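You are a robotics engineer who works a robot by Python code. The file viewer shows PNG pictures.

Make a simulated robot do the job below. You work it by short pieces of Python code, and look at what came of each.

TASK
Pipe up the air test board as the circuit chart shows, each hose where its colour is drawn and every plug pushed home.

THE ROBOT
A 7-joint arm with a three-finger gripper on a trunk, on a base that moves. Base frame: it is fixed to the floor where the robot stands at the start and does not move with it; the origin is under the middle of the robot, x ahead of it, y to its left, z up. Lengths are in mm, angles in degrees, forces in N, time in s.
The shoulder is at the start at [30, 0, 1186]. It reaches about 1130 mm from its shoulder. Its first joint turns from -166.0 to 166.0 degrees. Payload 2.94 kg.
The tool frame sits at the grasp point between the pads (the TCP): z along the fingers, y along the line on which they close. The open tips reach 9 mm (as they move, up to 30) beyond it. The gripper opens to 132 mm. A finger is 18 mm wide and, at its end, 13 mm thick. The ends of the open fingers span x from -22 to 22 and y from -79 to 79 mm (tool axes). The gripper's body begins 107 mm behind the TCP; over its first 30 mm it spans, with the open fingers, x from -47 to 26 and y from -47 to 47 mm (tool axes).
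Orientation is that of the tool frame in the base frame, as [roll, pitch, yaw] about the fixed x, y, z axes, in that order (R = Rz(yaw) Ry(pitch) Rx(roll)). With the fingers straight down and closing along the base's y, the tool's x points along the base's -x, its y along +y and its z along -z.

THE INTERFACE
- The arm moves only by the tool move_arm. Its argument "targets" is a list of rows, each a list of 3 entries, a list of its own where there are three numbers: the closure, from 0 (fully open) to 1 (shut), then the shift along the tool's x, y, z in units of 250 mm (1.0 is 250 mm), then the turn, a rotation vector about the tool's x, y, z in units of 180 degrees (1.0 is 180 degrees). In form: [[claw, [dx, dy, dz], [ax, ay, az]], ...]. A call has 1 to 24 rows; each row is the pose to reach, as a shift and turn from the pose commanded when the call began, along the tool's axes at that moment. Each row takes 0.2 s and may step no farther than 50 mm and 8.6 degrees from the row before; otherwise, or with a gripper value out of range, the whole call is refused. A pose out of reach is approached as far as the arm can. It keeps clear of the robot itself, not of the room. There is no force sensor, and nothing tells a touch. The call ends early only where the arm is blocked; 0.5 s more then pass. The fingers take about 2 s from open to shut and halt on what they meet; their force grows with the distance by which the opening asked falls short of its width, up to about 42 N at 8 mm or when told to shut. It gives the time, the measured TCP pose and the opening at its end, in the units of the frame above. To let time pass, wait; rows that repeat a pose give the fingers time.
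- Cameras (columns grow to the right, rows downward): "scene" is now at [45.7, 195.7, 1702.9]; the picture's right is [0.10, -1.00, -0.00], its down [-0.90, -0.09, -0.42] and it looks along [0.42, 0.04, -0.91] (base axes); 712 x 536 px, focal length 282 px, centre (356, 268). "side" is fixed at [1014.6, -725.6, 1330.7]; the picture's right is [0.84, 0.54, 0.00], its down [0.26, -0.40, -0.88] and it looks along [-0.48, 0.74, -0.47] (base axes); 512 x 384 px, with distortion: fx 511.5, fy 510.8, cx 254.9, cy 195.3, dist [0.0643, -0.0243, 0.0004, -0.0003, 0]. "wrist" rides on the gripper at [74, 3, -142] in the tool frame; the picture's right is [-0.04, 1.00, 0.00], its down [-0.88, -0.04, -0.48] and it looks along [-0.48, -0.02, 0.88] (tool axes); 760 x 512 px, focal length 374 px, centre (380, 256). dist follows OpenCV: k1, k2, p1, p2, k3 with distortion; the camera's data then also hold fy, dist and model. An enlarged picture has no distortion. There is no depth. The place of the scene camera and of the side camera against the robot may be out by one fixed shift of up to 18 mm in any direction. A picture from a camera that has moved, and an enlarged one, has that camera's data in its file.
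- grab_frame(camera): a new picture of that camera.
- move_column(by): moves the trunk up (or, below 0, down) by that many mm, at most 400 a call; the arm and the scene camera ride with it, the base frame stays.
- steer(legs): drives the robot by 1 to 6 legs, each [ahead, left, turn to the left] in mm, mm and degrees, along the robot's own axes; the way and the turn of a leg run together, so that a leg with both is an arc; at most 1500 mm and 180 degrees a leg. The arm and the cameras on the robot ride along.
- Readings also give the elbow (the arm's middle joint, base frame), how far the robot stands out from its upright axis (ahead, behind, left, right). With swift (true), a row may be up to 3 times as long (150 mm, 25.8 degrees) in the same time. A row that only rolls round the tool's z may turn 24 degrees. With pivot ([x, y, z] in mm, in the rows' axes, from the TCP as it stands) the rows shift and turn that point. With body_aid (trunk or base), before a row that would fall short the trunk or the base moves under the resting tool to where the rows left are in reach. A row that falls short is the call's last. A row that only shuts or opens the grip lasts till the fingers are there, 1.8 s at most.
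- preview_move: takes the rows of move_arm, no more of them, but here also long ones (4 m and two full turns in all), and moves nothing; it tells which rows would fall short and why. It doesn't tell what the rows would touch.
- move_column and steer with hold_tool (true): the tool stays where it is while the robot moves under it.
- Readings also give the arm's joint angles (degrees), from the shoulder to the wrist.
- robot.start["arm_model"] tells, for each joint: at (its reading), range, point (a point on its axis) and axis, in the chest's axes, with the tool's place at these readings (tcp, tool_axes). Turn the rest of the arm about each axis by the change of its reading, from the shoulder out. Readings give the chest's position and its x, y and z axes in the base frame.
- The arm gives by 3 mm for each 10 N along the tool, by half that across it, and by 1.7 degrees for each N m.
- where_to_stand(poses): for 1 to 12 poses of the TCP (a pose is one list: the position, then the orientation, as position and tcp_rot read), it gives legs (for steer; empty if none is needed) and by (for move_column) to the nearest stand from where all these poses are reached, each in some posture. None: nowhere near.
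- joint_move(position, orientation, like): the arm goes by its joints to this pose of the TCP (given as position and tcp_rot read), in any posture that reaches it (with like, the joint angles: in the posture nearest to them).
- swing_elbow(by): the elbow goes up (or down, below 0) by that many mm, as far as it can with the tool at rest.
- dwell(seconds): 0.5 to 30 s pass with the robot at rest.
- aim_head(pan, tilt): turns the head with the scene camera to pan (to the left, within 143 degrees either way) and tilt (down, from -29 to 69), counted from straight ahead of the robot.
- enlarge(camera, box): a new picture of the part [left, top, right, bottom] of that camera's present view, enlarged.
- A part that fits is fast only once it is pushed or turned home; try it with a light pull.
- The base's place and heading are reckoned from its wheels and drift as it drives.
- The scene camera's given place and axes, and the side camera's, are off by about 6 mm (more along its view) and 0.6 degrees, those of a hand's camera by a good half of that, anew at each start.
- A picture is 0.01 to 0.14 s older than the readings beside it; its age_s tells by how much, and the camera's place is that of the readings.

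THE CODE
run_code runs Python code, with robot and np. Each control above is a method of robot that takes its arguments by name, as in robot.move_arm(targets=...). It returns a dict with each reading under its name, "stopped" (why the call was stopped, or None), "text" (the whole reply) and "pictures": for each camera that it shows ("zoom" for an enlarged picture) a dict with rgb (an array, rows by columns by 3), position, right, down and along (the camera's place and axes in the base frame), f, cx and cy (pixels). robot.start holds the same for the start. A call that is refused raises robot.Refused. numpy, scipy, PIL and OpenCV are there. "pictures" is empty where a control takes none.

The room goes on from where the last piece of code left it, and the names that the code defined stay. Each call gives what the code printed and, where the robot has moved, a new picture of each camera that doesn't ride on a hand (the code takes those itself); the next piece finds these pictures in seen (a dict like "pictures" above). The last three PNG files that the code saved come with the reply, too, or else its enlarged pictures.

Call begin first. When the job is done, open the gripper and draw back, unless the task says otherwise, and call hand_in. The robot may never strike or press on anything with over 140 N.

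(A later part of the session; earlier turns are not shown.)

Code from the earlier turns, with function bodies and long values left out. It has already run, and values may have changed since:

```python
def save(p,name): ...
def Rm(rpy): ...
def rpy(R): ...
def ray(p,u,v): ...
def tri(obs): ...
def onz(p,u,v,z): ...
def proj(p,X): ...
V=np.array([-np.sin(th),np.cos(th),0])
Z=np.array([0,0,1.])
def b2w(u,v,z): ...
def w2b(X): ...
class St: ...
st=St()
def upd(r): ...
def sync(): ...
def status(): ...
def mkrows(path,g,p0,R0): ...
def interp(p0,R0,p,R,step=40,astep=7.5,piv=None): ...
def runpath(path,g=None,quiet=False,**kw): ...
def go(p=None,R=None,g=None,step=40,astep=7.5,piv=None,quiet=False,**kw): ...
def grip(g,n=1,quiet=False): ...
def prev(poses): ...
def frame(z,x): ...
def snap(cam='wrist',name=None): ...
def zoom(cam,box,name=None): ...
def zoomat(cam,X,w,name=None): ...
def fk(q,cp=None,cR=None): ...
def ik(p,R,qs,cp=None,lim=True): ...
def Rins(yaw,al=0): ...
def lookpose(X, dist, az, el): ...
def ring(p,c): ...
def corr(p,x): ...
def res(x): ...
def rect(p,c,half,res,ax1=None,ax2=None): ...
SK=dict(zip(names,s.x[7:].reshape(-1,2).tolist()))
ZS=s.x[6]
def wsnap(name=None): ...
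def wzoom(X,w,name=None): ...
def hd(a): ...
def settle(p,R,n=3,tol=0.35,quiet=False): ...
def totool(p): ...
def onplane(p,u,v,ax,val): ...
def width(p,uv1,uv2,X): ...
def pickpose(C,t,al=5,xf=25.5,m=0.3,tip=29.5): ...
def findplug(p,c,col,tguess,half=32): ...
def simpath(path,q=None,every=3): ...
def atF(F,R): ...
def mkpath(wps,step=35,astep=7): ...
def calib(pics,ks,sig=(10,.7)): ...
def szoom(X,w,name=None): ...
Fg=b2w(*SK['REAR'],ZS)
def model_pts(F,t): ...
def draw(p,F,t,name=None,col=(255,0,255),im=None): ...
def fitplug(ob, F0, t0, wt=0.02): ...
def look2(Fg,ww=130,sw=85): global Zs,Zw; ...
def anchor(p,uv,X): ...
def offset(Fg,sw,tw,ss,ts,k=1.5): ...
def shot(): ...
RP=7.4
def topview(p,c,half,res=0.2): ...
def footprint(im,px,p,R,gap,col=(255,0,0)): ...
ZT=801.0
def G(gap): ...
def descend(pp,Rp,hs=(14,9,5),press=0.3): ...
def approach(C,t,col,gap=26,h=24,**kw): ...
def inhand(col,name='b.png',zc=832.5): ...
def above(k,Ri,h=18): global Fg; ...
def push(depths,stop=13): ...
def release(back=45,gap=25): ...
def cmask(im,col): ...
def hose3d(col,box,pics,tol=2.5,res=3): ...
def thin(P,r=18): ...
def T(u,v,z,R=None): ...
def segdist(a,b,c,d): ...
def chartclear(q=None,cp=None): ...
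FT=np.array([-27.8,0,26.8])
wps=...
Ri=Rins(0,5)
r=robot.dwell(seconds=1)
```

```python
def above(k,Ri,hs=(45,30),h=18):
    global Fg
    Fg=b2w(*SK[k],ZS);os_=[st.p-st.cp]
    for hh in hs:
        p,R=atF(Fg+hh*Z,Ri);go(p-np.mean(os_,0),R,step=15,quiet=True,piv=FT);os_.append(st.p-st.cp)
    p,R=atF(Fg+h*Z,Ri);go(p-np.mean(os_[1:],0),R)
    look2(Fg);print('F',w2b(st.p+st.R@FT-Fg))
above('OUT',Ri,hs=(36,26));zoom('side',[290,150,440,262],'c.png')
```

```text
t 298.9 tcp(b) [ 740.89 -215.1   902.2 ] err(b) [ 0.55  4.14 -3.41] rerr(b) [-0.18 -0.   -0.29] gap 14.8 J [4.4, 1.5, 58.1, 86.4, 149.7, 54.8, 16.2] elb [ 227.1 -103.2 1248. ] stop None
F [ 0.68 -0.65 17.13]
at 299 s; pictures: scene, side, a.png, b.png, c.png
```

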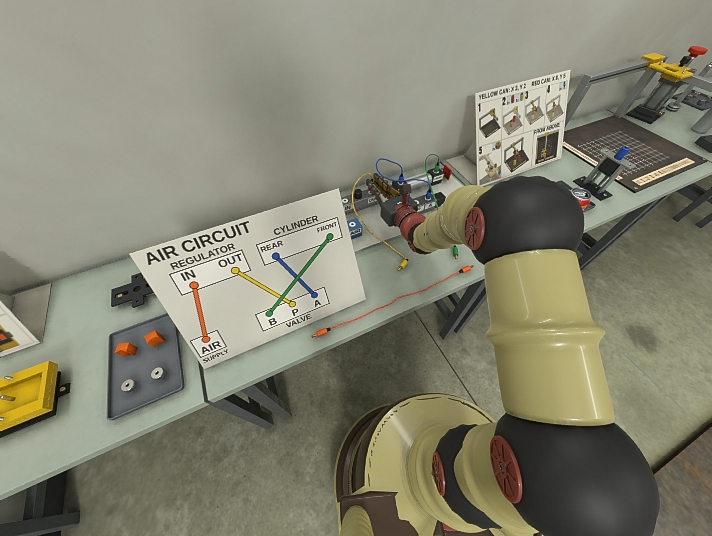

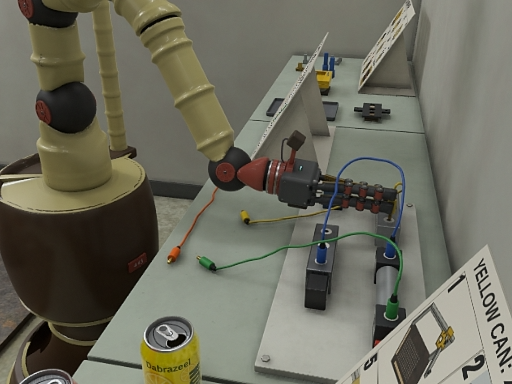

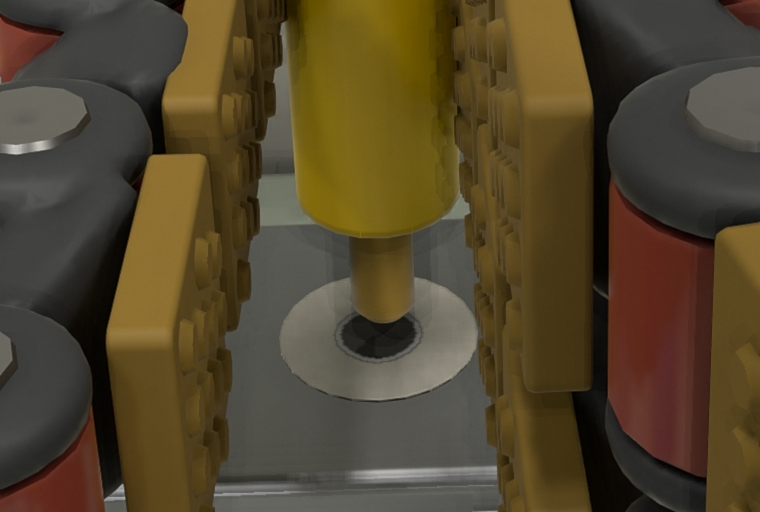

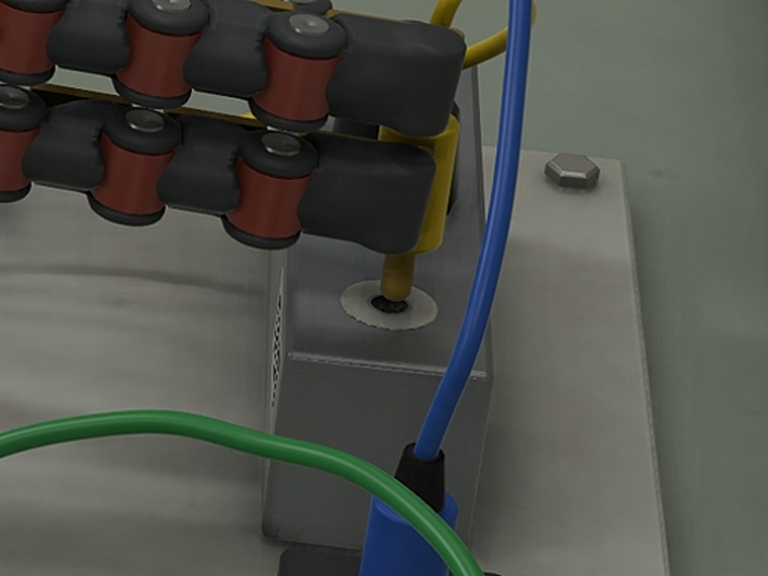

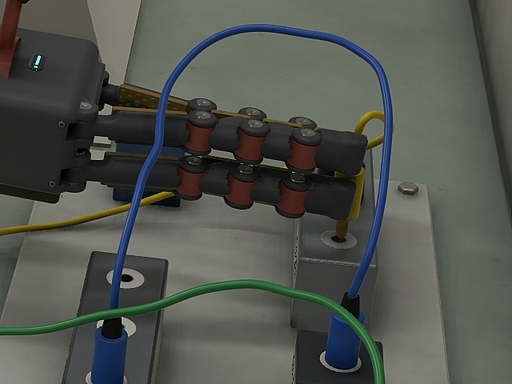

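```python
d=offset(Fg,(378,336),(383,293),(389,304),(396,287))
go(st.cp-d*[1,1,0]-(d[2]-4)*Z)
off0=st.p-st.cp; cz0=st.cp[2]
push([3,6,9,12,15,18,21,23,25,27],stop=10.5)
look2(Fg)
```

```text
tip ball rel. to port [ 0.83 -0.67  4.46] [0.05, 0.05]
t 299.3 tcp(b) [ 739.04 -214.63  903.7 ] err(b) [-0.47  3.94 -1.45] rerr(b) [-0.2  -0.   -0.29] gap 14.8 J [4.3, 1.4, 58.2, 86.5, 149.9, 54.8, 16.1] elb [ 229.41  -98.4  1248.9 ] stop None
cmd 3 give [ 0.5 -0.1 -1.6] rot [-0.2 -0.  -0.2] Fz 14.0
cmd 6 give [ 0.9  0.7 -0.5] rot [-0.2 -0.2 -0.3] Fz 12.2
cmd 9 give [0.9 0.3 0.5] rot [-0.3 -0.3 -0.4] Fz 10.3
cmd 12 give [0.2 0.3 0.6] rot [-0.2 -0.4 -0.2] Fz 7.4
cmd 15 give [0.5 1.2 2.8] rot [-0.3 -0.6 -0.6] Fz 6.7
cmd 18 give [ 0.5 -1.   4.2] rot [-0.3 -0.7 -0.4] Fz 5.1
cmd 21 give [0.7 0.5 4.8] rot [-0.2 -0.6 -0.3] Fz 2.7
cmd 23 give [1.1 0.4 4. ] rot [-0.3 -0.7 -0.3] Fz -0.1
cmd 25 give [1.  0.5 5.9] rot [-0.3 -0.8 -0.3] Fz -0.1
cmd 27 give [1.  0.5 7.7] rot [-0.4 -1.1 -0.3] Fz -0.2
at 304 s; pictures: scene, side, c.png, a.png, b.png
```

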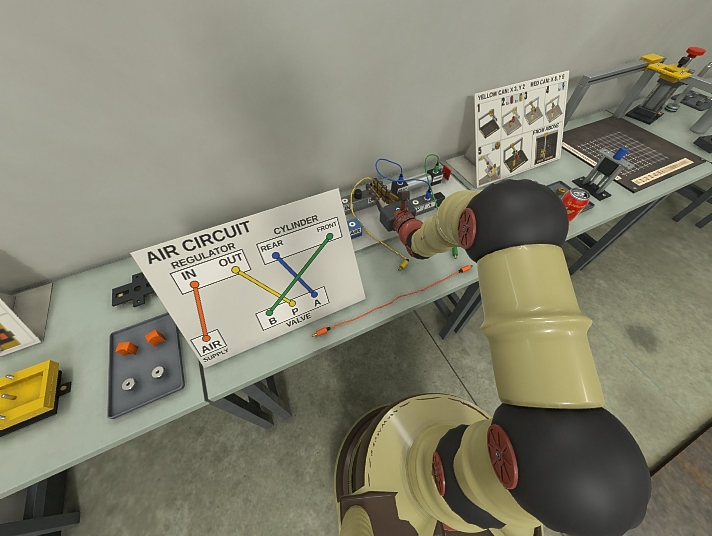

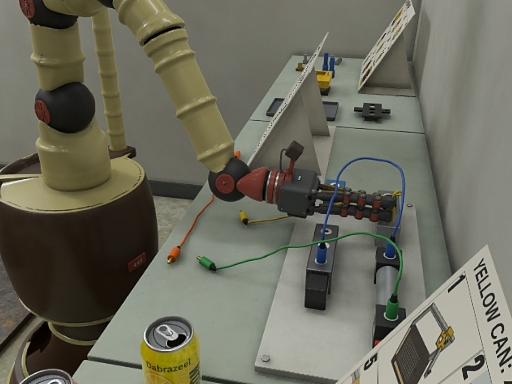

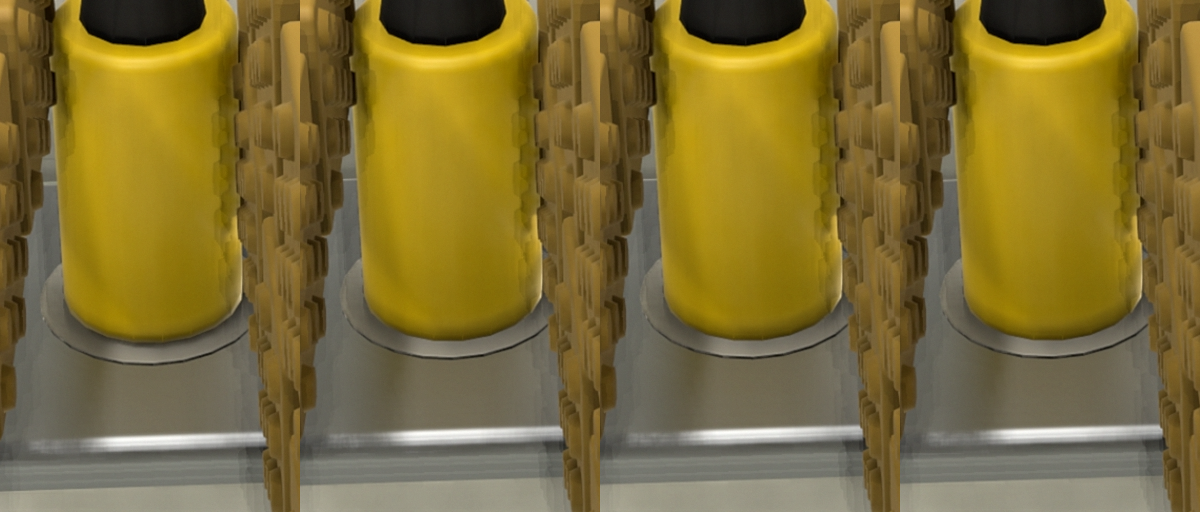

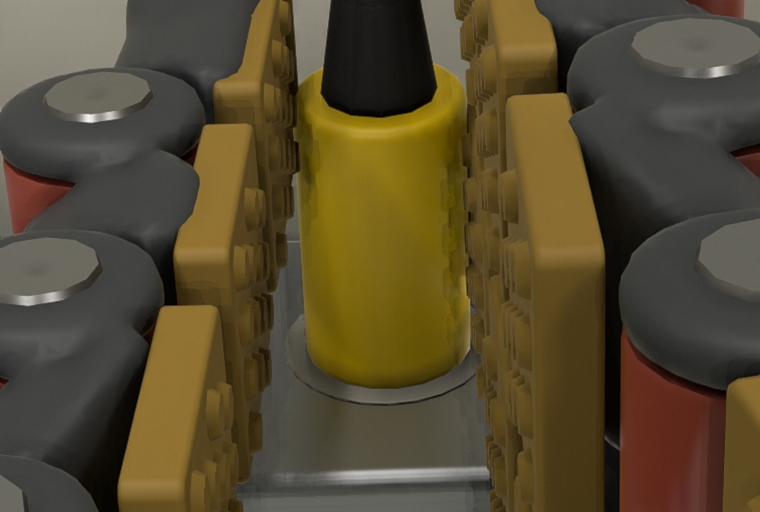

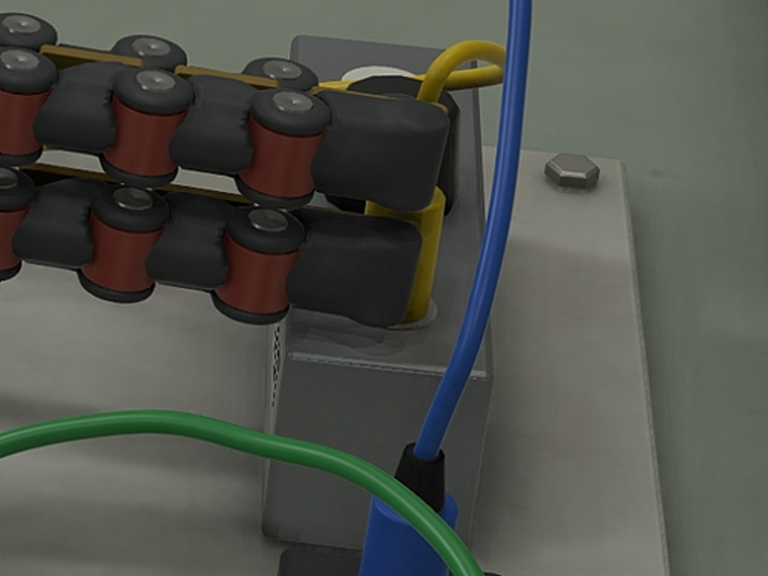

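```python
off0=off0-1.5*Z
release()
runpath(mkpath([atF(b2w(640,-215,875),Ri),atF(b2w(590,-235,950),Ri)],step=20))
W=wsnap('c.png')
```

```text
pull: rose 0.2 give [ 1.4  0.6 -3. ]
t 308.5 tcp(b) [ 694.71 -215.72  886.  ] err(b) [ 0.2   2.86 -4.35] rerr(b) [-0.08  0.2   0.2 ] gap 25.5 J [7.0, -1.9, 60.6, 91.7, 147.6, 59.1, 15.3] elb [ 208.68 -106.3  1250.7 ] stop None
t 311.0 tcp(b) [ 568.99 -230.73  978.4 ] err(b) [ 3.27  4.27 -1.63] rerr(b) [-0.08  0.2   0.2 ] gap 25.5 J [18.9, -21.0, 54.5, 111.6, 132.6, 59.0, 24.9] elb [  90.16  -59.79 1321.2 ] stop None
at 311 s; pictures: scene, side, a.png, b.png, c.png
```

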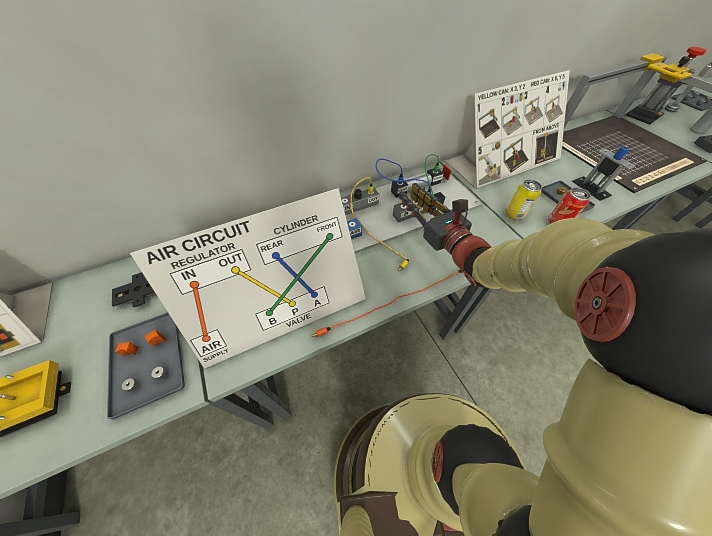

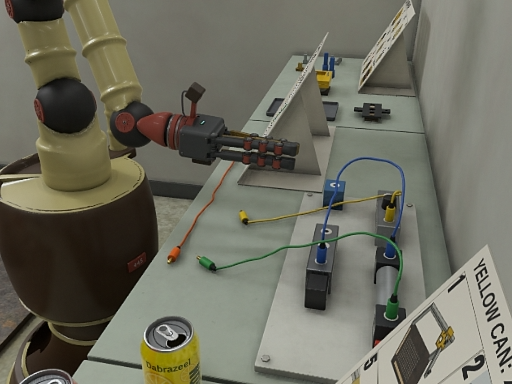

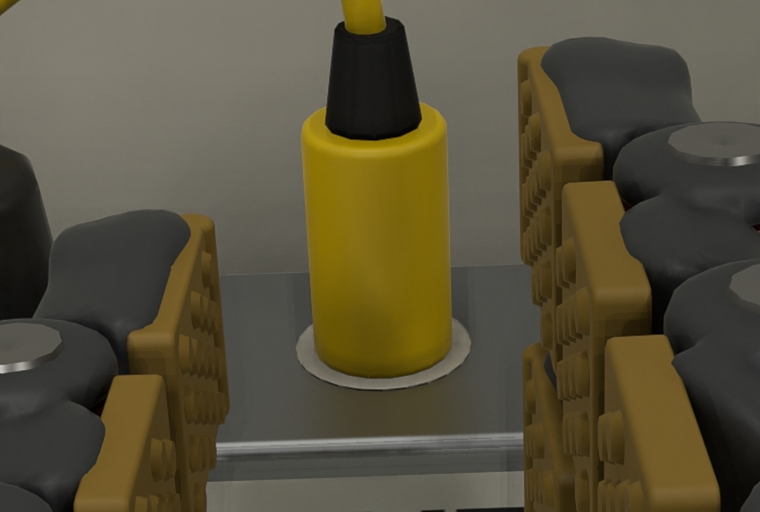

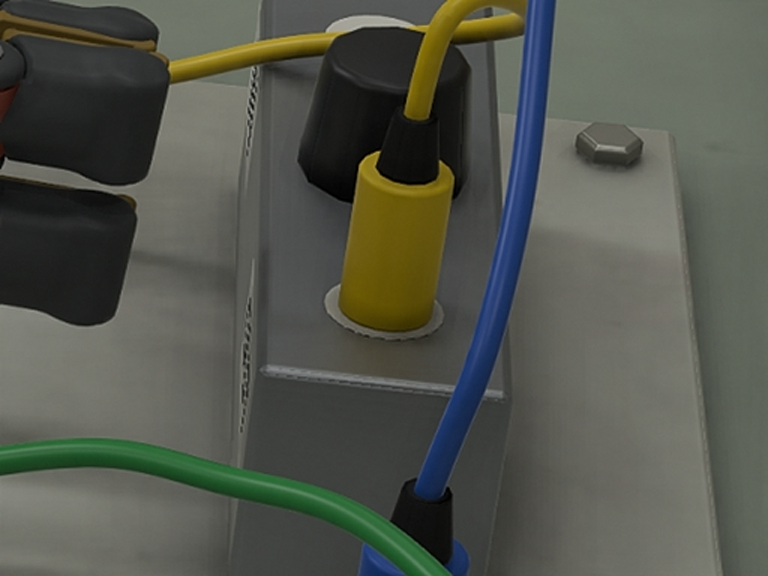

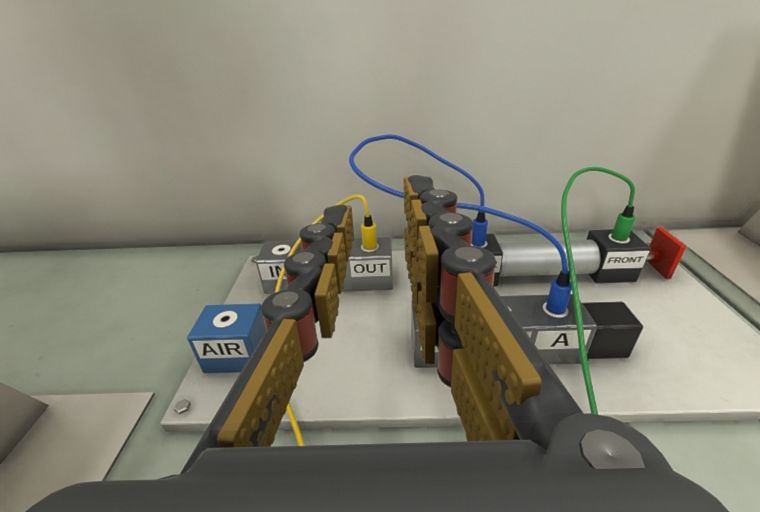

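```python
FT=np.array([-26.,0,26.5])
wps=[atF(b2w(520,-270,950),frame(-Z,V)),(b2w(480,-180,920),frame(-Z,hd(110)))]
runpath(mkpath(wps),g=G(30))
W=wsnap('a.png');Za=wzoom(b2w(490,-190,808),220,'b.png')
C,t=findplug(Za,b2w(490,-185,ZT+RP),'yellow',V,half=40);draw(Za,C+13*t,t,'b.png')
```

```text
t 315.4 tcp(b) [ 480.49 -173.69  917.3 ] err(b) [ 0.49  6.31 -2.7 ] rerr(b) [-0.28 -0.1   0.1 ] gap 30.6 J [-0.3, -5.1, 26.5, 99.3, -0.2, 59.0, 50.0] elb [ 123.31  -44.23 1362.5 ] stop None
plug centre [ 491.52 -184.64  808.4 ] heading 115.6 size 29.5 14.3
at 315 s; pictures: scene, side, a.png, b.png
```

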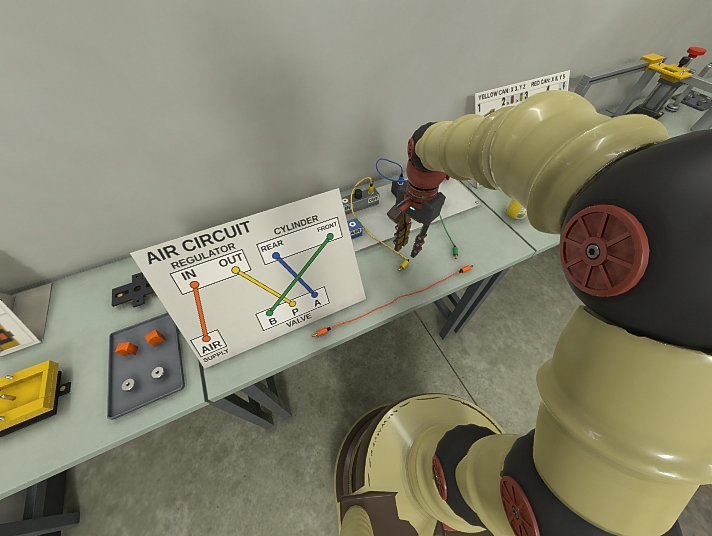

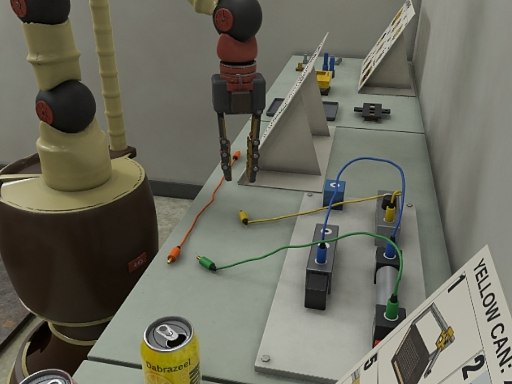

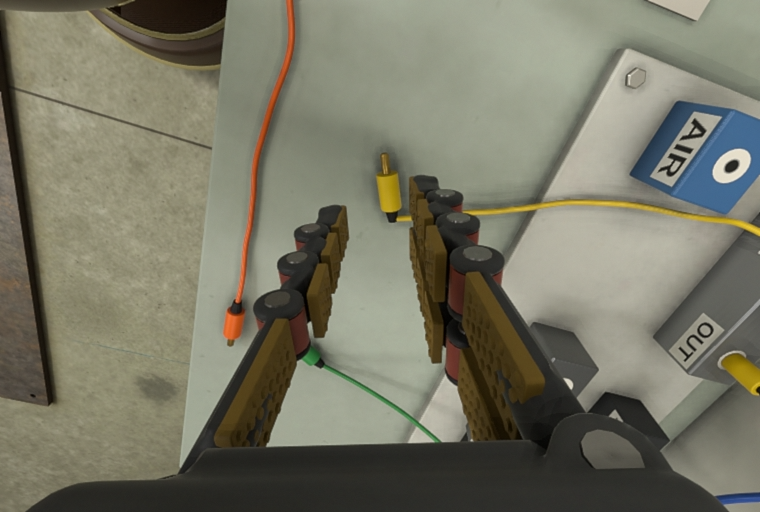

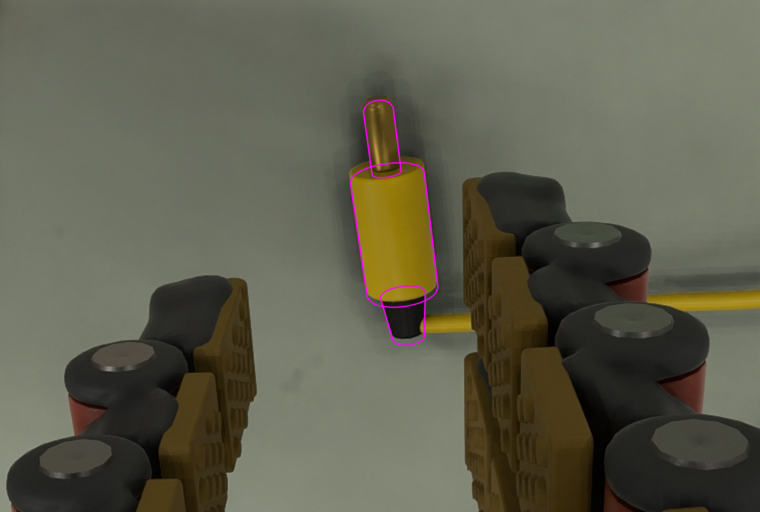

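```python
R1=frame(-Z,t);p1=C+12*t;p1[2]=ZT+29.5+0.6
go(p1+30*Z-(st.p-st.cp),R1,g=G(25))
descend(p1,R1,press=0)
grip(1.0,2)
go(st.cp+12*Z)
Za=wzoom(st.p+25*st.R[:,2],200,'a.png')
pv=np.array([-35.,0,22.4]);piv=st.cp+st.cR@pv
R2=frame(-Z,hd(200))
go(piv+10*Z-R2@pv,R2,piv=pv,astep=5)
Za=wzoom(st.p+25*st.R[:,2],260,'b.png')
```

```text
t 316.5 tcp(b) [ 487.36 -174.42  861.3 ] err(b) [ 1.51  5.72 -2.5 ] rerr(b) [-0.36  0.05 -0.2 ] gap 25.5 J [-0.8, -2.4, 29.7, 100.2, -0.4, 52.1, 45.3] elb [ 150.22  -53.65 1350.5 ] stop None
descended: miss [-0.96  0.67 -0.4 ] offs [ 1.29  5.6  -2.92] now [ 0.33  6.27 -3.32]
t 320.2 tcp(b) [ 485.68 -173.47  830.6 ] err(b) [ 0.63  5.95 -3.42] rerr(b) [-0.22  0.   -0.1 ] gap 14.5 J [-0.6, -1.0, 31.5, 100.8, -0.1, 48.6, 44.9] elb [ 163.2  -59.2 1342.9] stop None
t 321.0 tcp(b) [ 486.63 -174.36  842.  ] err(b) [ 1.58  5.06 -4.02] rerr(b) [-0.22  0.   -0.1 ] gap 14.5 J [-0.6, -1.7, 30.7, 100.7, -0.1, 50.1, 44.9] elb [ 159.93  -54.79 1345.8 ] stop None
t 324.8 tcp(b) [ 467.55 -218.16  852.1 ] err(b) [ 0.27  4.8  -3.92] rerr(b) [-0.01  0.32 -0.3 ] gap 14.5 J [5.1, -1.9, 29.9, 100.4, -0.1, 51.6, -45.0] elb [ 151.87  -67.05 1348.9 ] stop None
at 325 s; pictures: scene, side, a.png, b.png
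```

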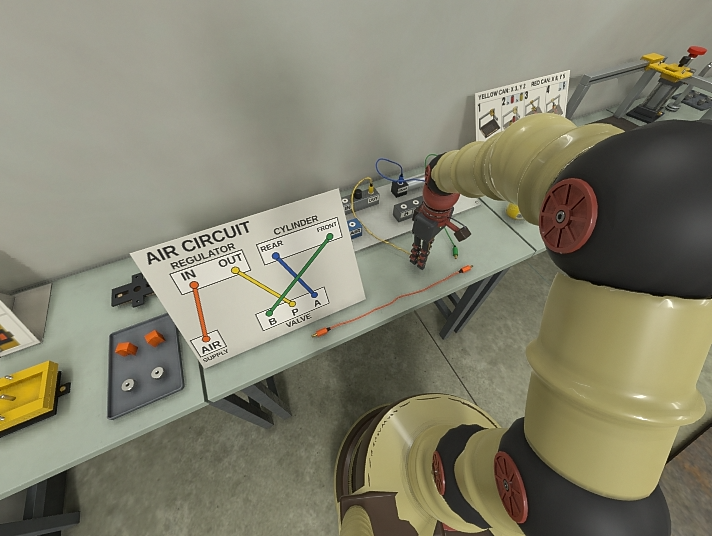

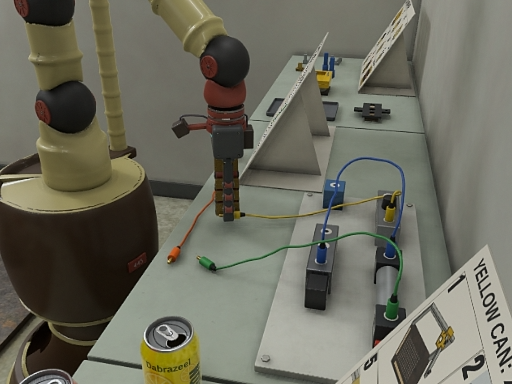

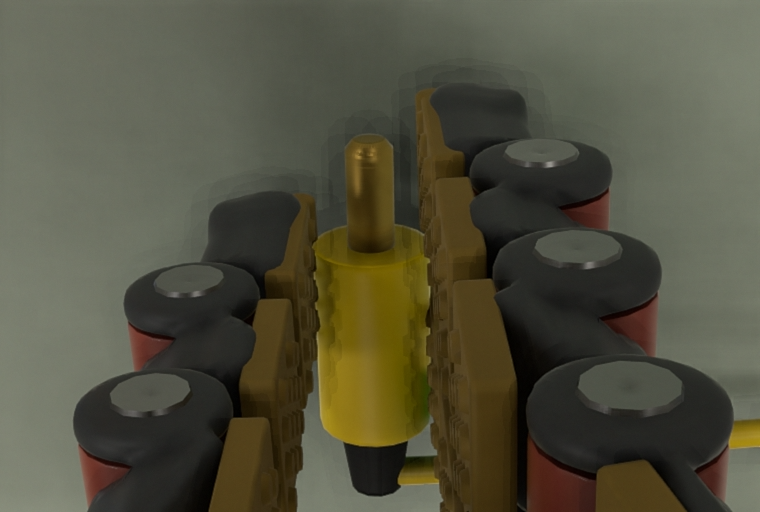

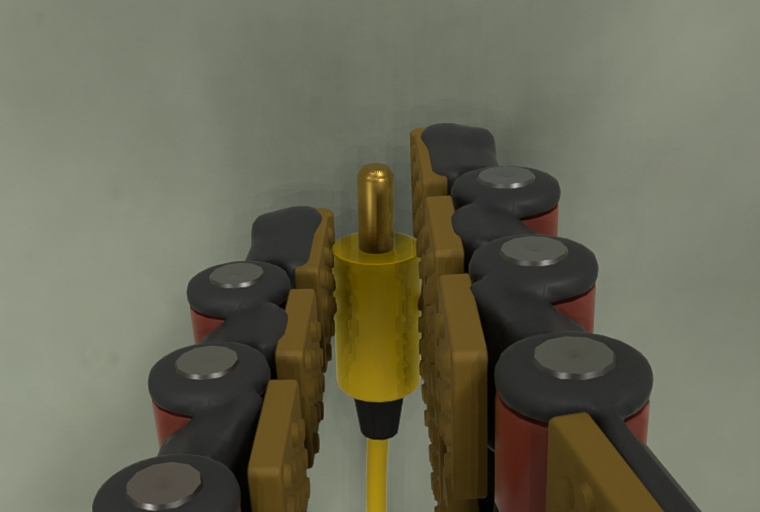

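```python
R2=frame(-Z,hd(200))
wps=[(b2w(490,-220,950),R2),(b2w(490,-250,1130),R2)]
path=mkpath(wps,step=20);print(robot.preview_move(targets=mkrows(path,st.g,st.cp,st.cR))['text'])
runpath(path)
zoom('side',[180,60,440,255],'a.png');zoom('scene',[320,120,470,233],'b.png')
```

```text
every row is in reach
t 328.2 tcp(b) [ 491.08 -245.63 1128.7 ] err(b) [ 1.08  4.37 -1.3 ] rerr(b) [-0.14  0.38  0.2 ] gap 14.5 J [6.6, 1.6, 12.4, 78.7, -0.2, 87.2, -47.0] elb [ 118.48  -57.58 1377.6 ] stop None
at 328 s; pictures: scene, side, a.png, b.png
```

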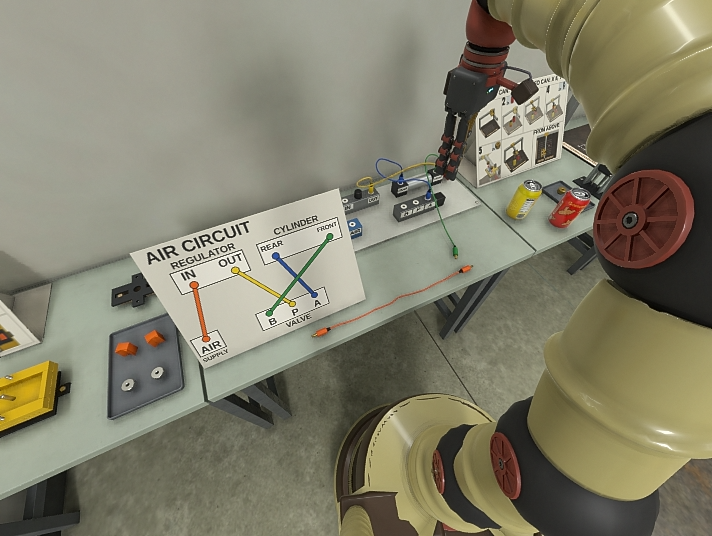

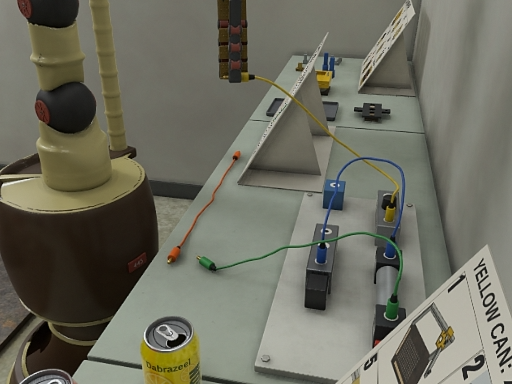

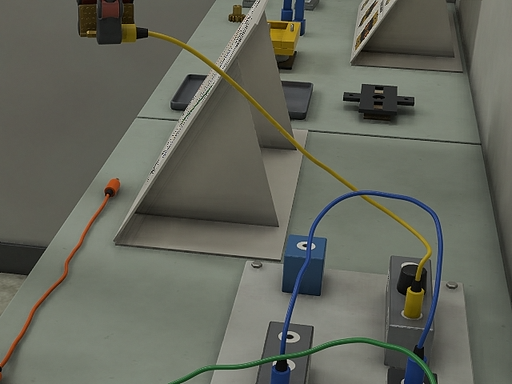

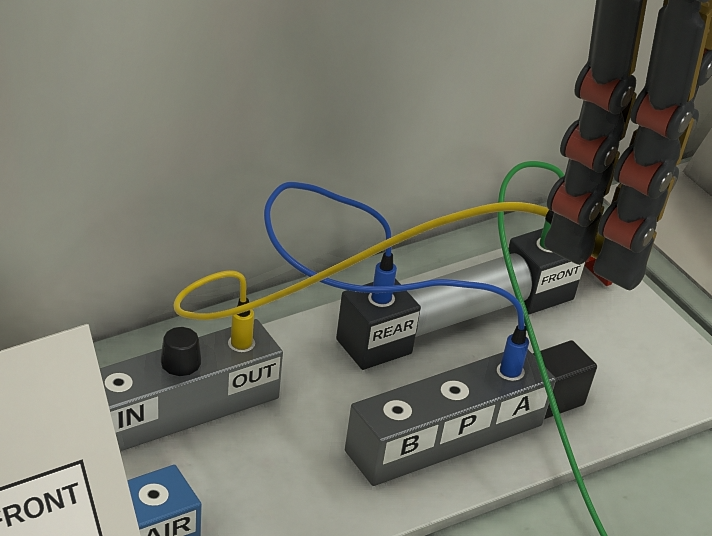

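```python
R2=frame(-Z,hd(205))
runpath(mkpath([(b2w(425,-335,1090),R2)],step=15))
zoom('scene',[320,120,470,233],'a.png')
runpath(mkpath([(b2w(405,-325,980),R2),(b2w(425,-290,890),R2),(b2w(450,-275,860),R2)],step=15))
descend(b2w(450,-275,ZT+30.3),R2,hs=(16,7),press=0)
grip(G(26),2)
go(st.cp+70*Z,step=25)
W=wsnap('b.png');zoom('scene',[320,140,500,300],'c.png')
```

```text
t 330.4 tcp(b) [ 426.06 -331.19 1086.6 ] err(b) [ 1.06  3.81 -3.4 ] rerr(b) [-0.05 -0.13 -0.1 ] gap 14.5 J [18.7, -1.0, 15.4, 84.1, 0.0, 81.3, -64.0] elb [ 100.31  -66.64 1376.3 ] stop None
t 334.4 tcp(b) [ 452.27 -270.72  857.5 ] err(b) [ 2.27  4.28 -2.5 ] rerr(b) [-0.4   0.15 -0.1 ] gap 14.5 J [11.2, -1.0, 29.6, 99.0, -0.4, 52.1, -56.2] elb [ 145.76  -86.44 1344.5 ] stop None
descended: miss [-1.54 -0.82  0.  ] offs [ 1.37  5.83 -1.95] now [-0.17  5.02 -1.95]
t 337.2 tcp(b) [ 448.06 -275.46  830.8 ] err(b) [-0.57  5.38 -2.45] rerr(b) [-0.27  0.1  -0.1 ] gap 26.1 J [11.9, 0.3, 31.2, 99.4, -0.3, 48.9, -56.9] elb [ 160.49  -93.91 1342.2 ] stop None
t 338.3 tcp(b) [ 449.96 -274.67  900.7 ] err(b) [ 1.32  6.17 -2.55] rerr(b) [-0.36  0.05 -0.1 ] gap 26.1 J [11.9, -2.2, 26.9, 97.5, -0.3, 57.4, -57.0] elb [ 134.57  -73.77 1355.1 ] stop None
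at 338 s; pictures: scene, side, a.png, b.png, c.png
```

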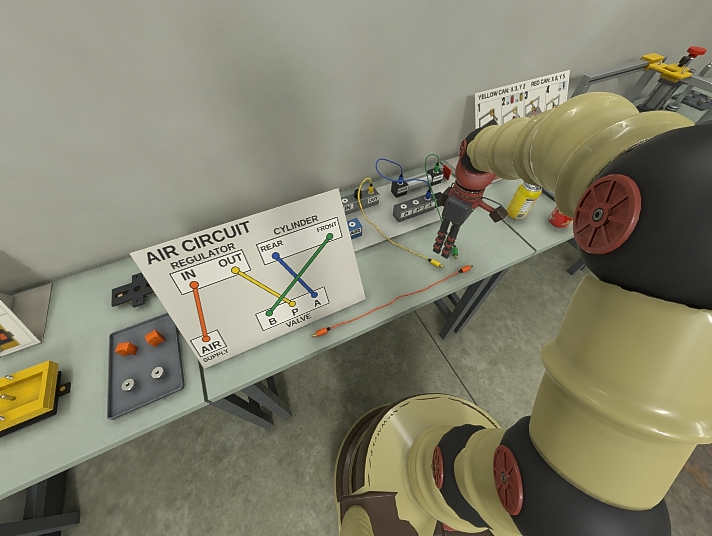

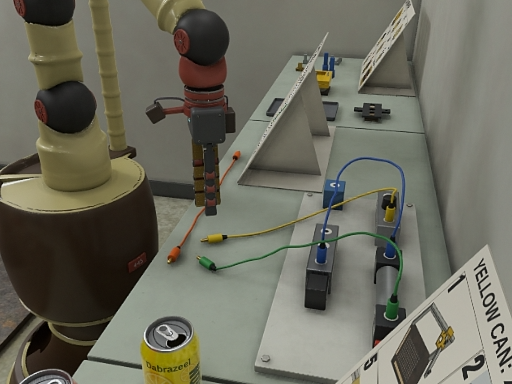

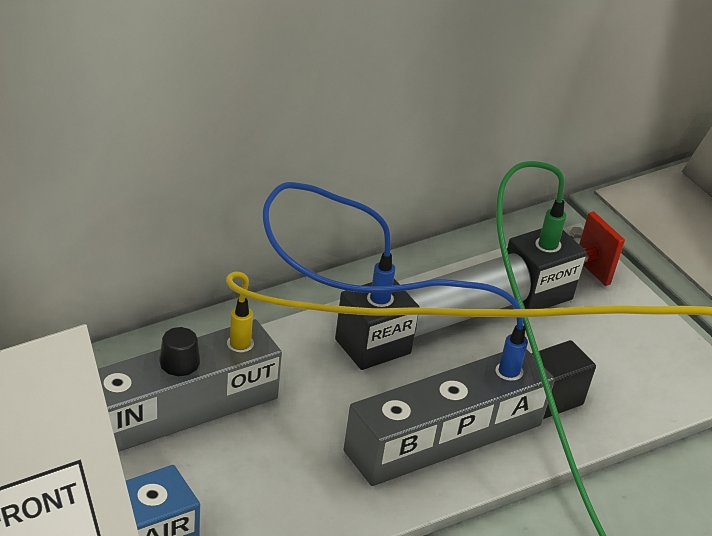

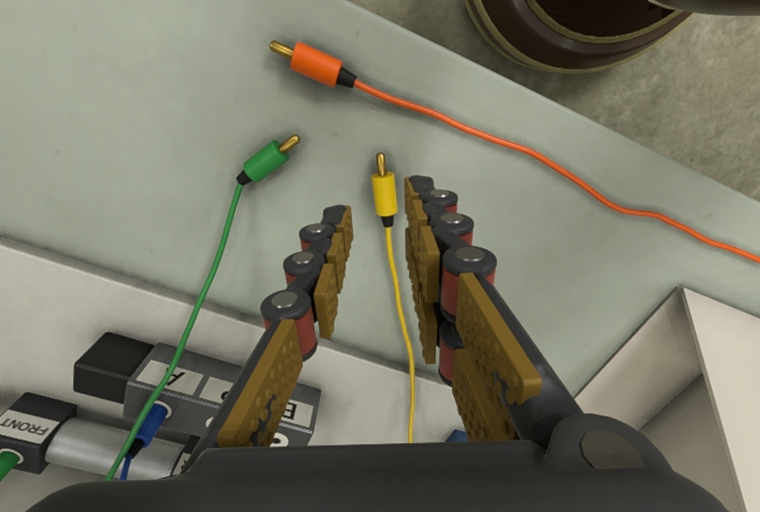

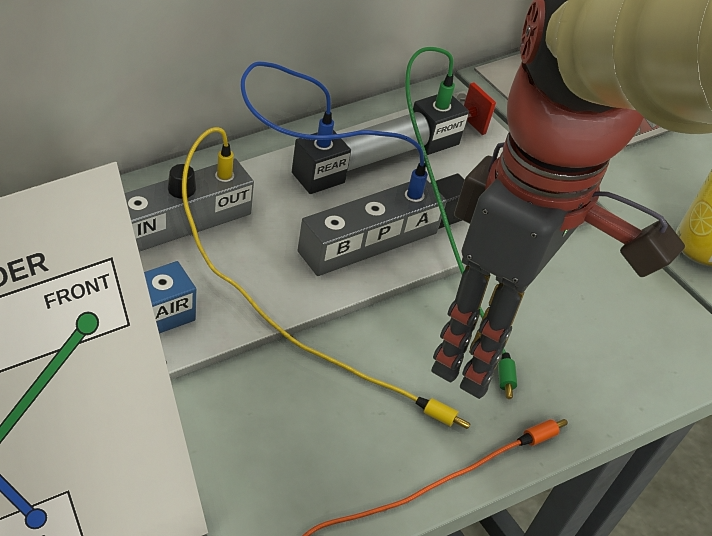

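```python
C,t=findplug(W,onz(W,317,65,ZT+RP),'orange',-V,half=26)
go(st.cp+10*Z,frame(-Z,hd(150)),quiet=True)
C,t=approach(C,t,'orange',gap=25)
pp,Rp=pickpose(C,t,m=0.0,xf=25.3)
descend(pp,Rp,press=0.8)
go(st.cp-0.8*Z)
f=inhand('orange');status()
```

```text
plug centre [ 400.65 -337.22  808.4 ] heading -90.0 size 28.9 15.6
plug centre [ 400.68 -332.83  808.4 ] heading -90.0 size 29.4 14.8
descended: miss [-0.76  0.35 -1.21] offs [ 1.06  3.53 -1.15] now [ 0.3   3.88 -1.56]
t 346.0 tcp(b) [ 399.64 -317.58  831.1 ] err(b) [ 0.03  4.3  -0.76] rerr(b) [-0.2  0.  -0.2] gap 25.0 J [17.1, -3.8, 32.7, 103.1, -5.9, 44.9, 56.8] elb [ 129.1   -89.98 1344.9 ] stop None
plug centre [ 400.55 -334.54  808.4 ] heading -90.0 size 30.0 14.8
F in tool [-27.65   1.01  26.72] [-1.    0.    0.09]
t 346.0 tcp(b) [ 399.64 -317.58  831.1 ] err(b) [ 0.03  4.3  -0.76] rerr(b) [-0.2  0.  -0.2] gap 25.0 J [17.1, -3.8, 32.7, 103.1, -5.9, 44.9, 56.8] elb [ 129.1   -89.98 1344.9 ] stop None
at 346 s; pictures: scene, side, a.png, b.png
```

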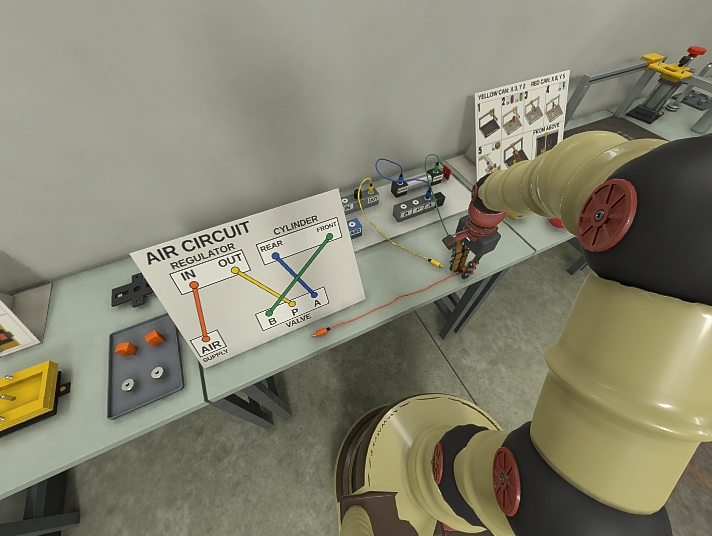

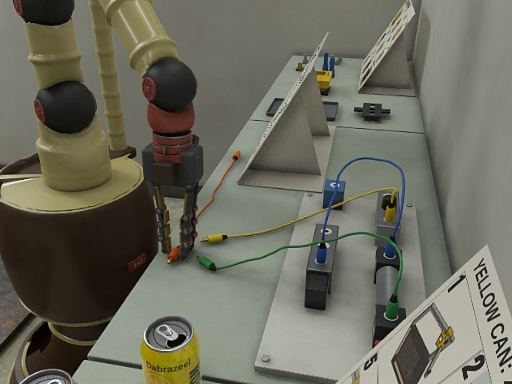

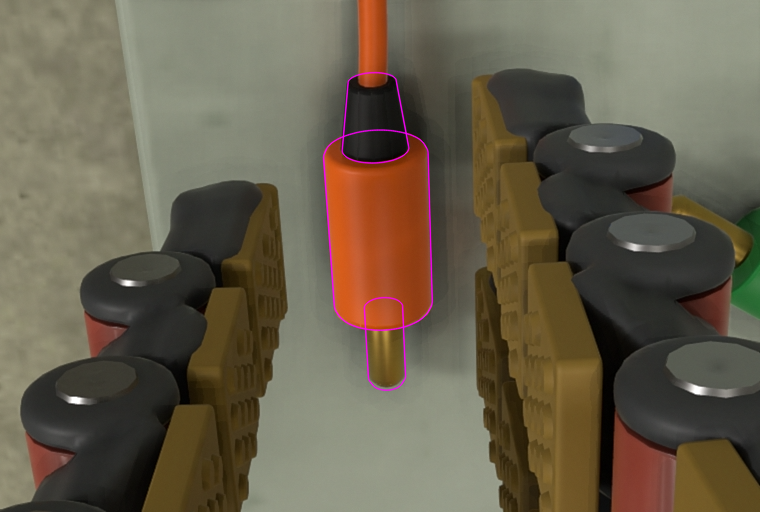

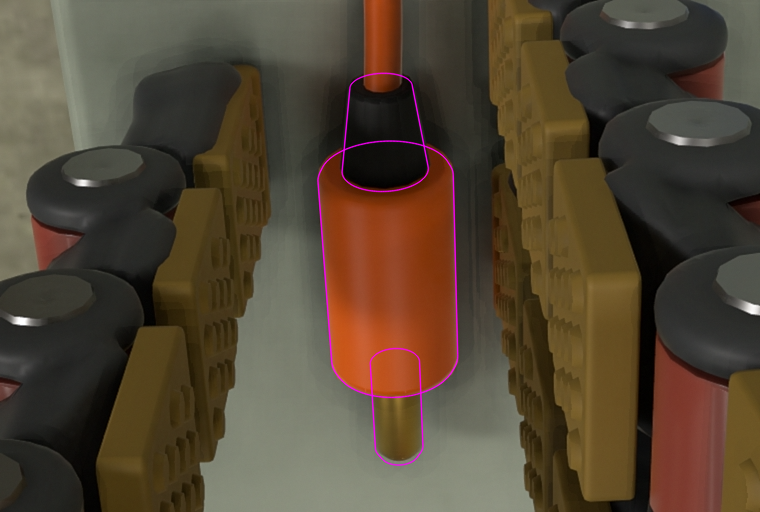

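```python
go(st.cp+2.5*t+0.8*Z+0.7*st.R[:,1],quiet=True);go(st.cp-1.0*Z,quiet=True)
grip(G(11),1,quiet=True);grip(1.0,2)
go(st.cp+25*Z)
Zf=wzoom(st.p+st.R@np.array([-13,0,26]),150,'a.png')
FT=np.array([-27.,0,26.6])
runpath(mkpath([atF(b2w(415,-420,900),Rp),atF(b2w(430,-470,940),Rp)],step=18))
snap('scene','b.png')
```

```text
t 348.7 tcp(b) [ 401.22 -320.82  829.6 ] err(b) [ 0.9   3.55 -2.06] rerr(b) [-0.2   0.1  -0.21] gap 14.9 J [17.2, -3.4, 32.6, 102.8, -6.0, 44.9, 56.7] elb [ 132.04  -92.13 1345.7 ] stop None
t 349.4 tcp(b) [ 399.77 -318.69  854.9 ] err(b) [-0.55  5.69 -1.76] rerr(b) [-0.2   0.1  -0.21] gap 14.9 J [17.2, -4.6, 31.1, 102.5, -5.6, 48.0, 56.2] elb [ 122.62  -82.14 1350.2 ] stop None
t 352.5 tcp(b) [ 430.27 -435.1   962.5 ] err(b) [ 0.27  5.68 -1.65] rerr(b) [-0.2   0.1  -0.21] gap 14.9 J [24.7, 6.3, 21.6, 83.9, -4.2, 64.5, 46.8] elb [ 144.6  -129.08 1347.4 ] stop None
at 353 s; pictures: scene, side, a.png, b.png
```

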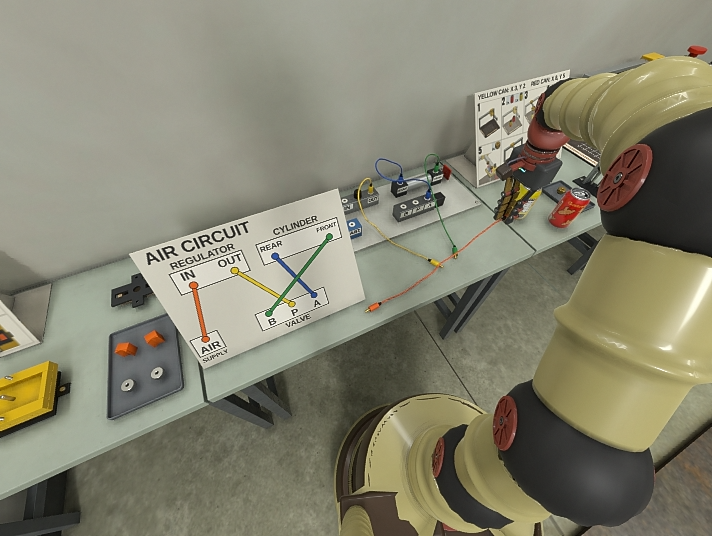

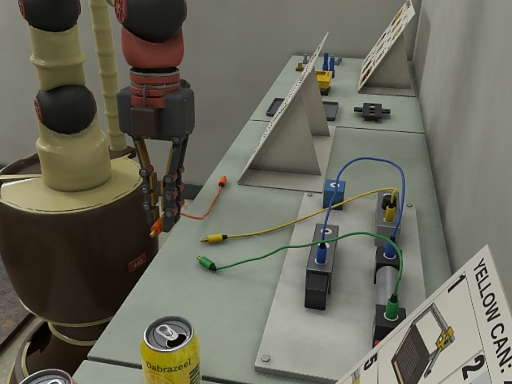

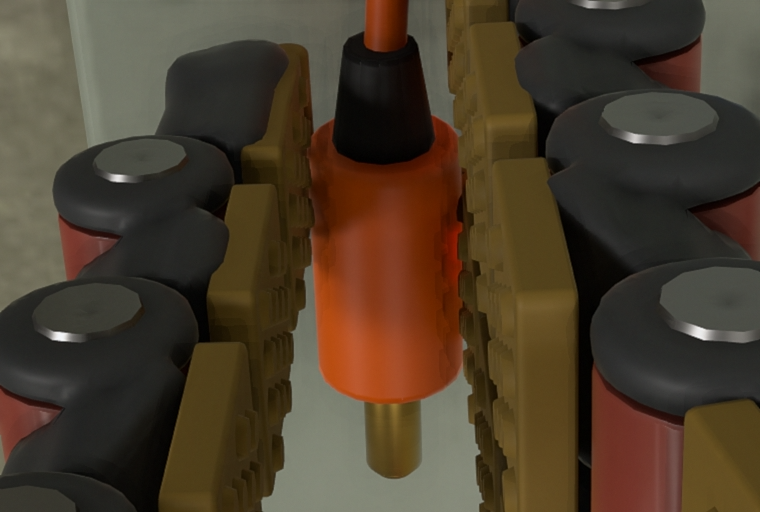

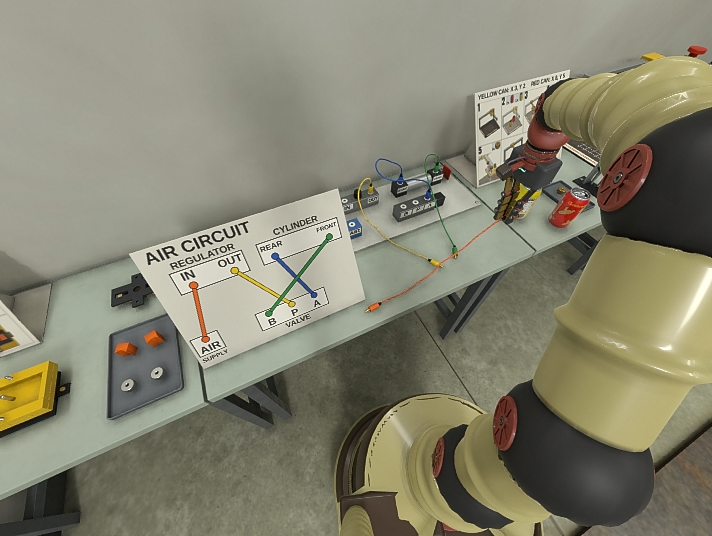

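```python
FT=np.array([-26.8,0,26.6])
Ri=Rins(14,5)
runpath(mkpath([atF(b2w(470,-440,1000),Rp),atF(b2w(540,-390,1040),Ri)],step=18,astep=5))
snap('scene','a.png');snap('side','b.png')
runpath(mkpath([atF(b2w(630,-300,1050),Ri),atF(b2w(690,-210,1040),Ri)],step=15,astep=5))
W=wsnap('c.png');print(chartclear())
```

```text
t 359.5 tcp(b) [ 517.99 -391.95 1065.6 ] err(b) [ 1.44  3.89 -3.42] rerr(b) [ 0.  -0.   0.1] gap 14.9 J [42.5, 1.9, 30.7, 99.2, 95.1, 77.0, 48.1] elb [ 104.09 -156.43 1337.8 ] stop None
t 363.9 tcp(b) [ 666.7  -210.15 1065.5 ] err(b) [ 0.14  5.69 -3.52] rerr(b) [-0.1   0.08  0.1 ] gap 14.9 J [14.8, -3.9, 33.2, 104.0, 116.9, 57.9, 40.6] elb [ 134.89  -86.15 1343.8 ] stop None
[426, 297, 207, 235]
at 364 s; pictures: scene, side, a.png, b.png, c.png
```

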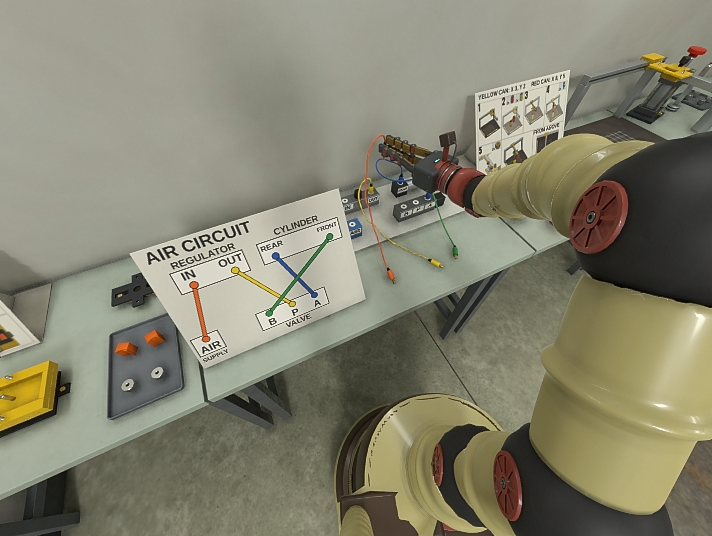

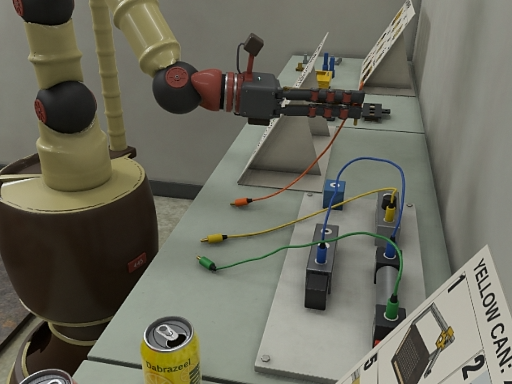

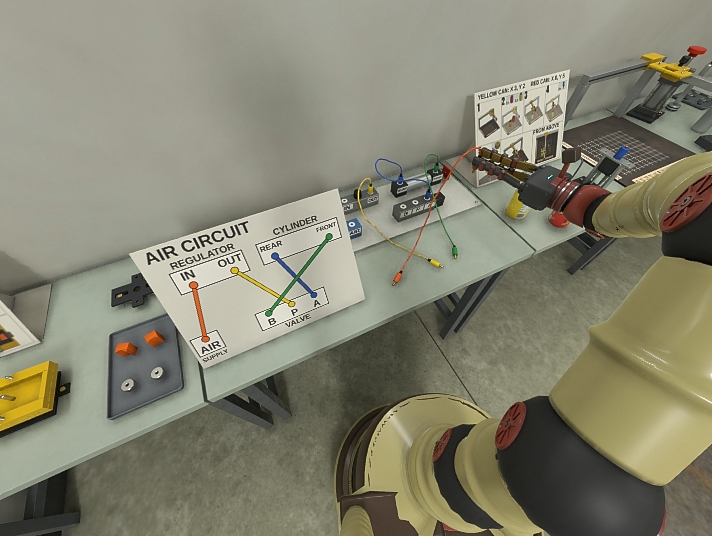

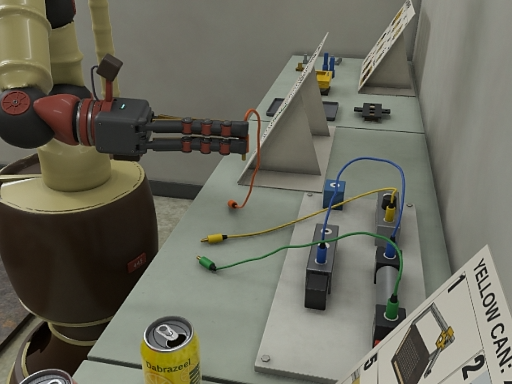

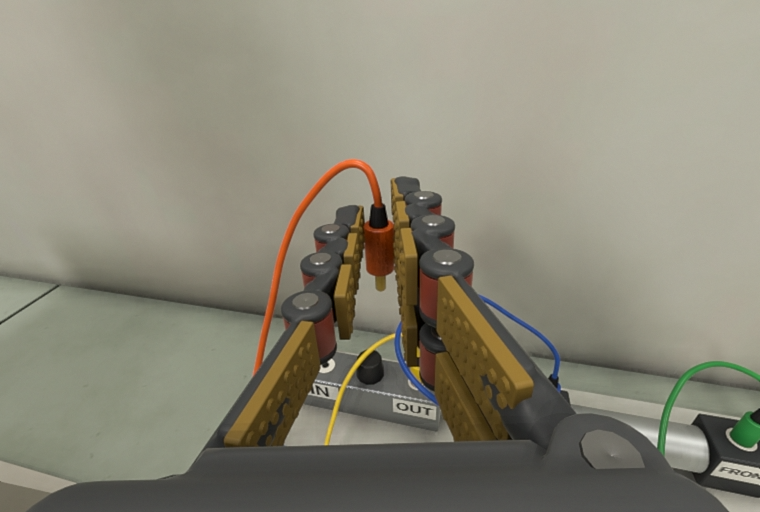

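```python
Ri=Rins(10,5)
runpath(mkpath([atF(b2w(745,-135,1000),Ri),atF(b2w(764,-112,950),Ri),atF(b2w(764,-112,905),Ri)],step=12,astep=5))
W=wsnap('c.png');print(chartclear())
above('IN',Ri,hs=(36,26))
```

```text
t 368.3 tcp(b) [ 740.16 -112.15  931.9 ] err(b) [-0.04  4.04 -2.12] rerr(b) [-0.1   0.08  0.  ] gap 14.9 J [-2.1, 4.6, 44.4, 98.9, 146.0, 57.3, 17.3] elb [ 227.32  -75.24 1285.8 ] stop None
[292, 136, 119, 116]
t 370.3 tcp(b) [ 739.89 -123.57  901.5 ] err(b) [-0.43  6.07 -1.54] rerr(b) [-0.11  0.18  0.1 ] gap 14.9 J [-0.6, 7.7, 45.9, 97.1, 145.3, 60.2, 16.1] elb [ 249.68  -89.16 1268.7 ] stop None
F [-1.15  1.11 17.36]
at 370 s; pictures: scene, side, c.png, a.png, b.png
```

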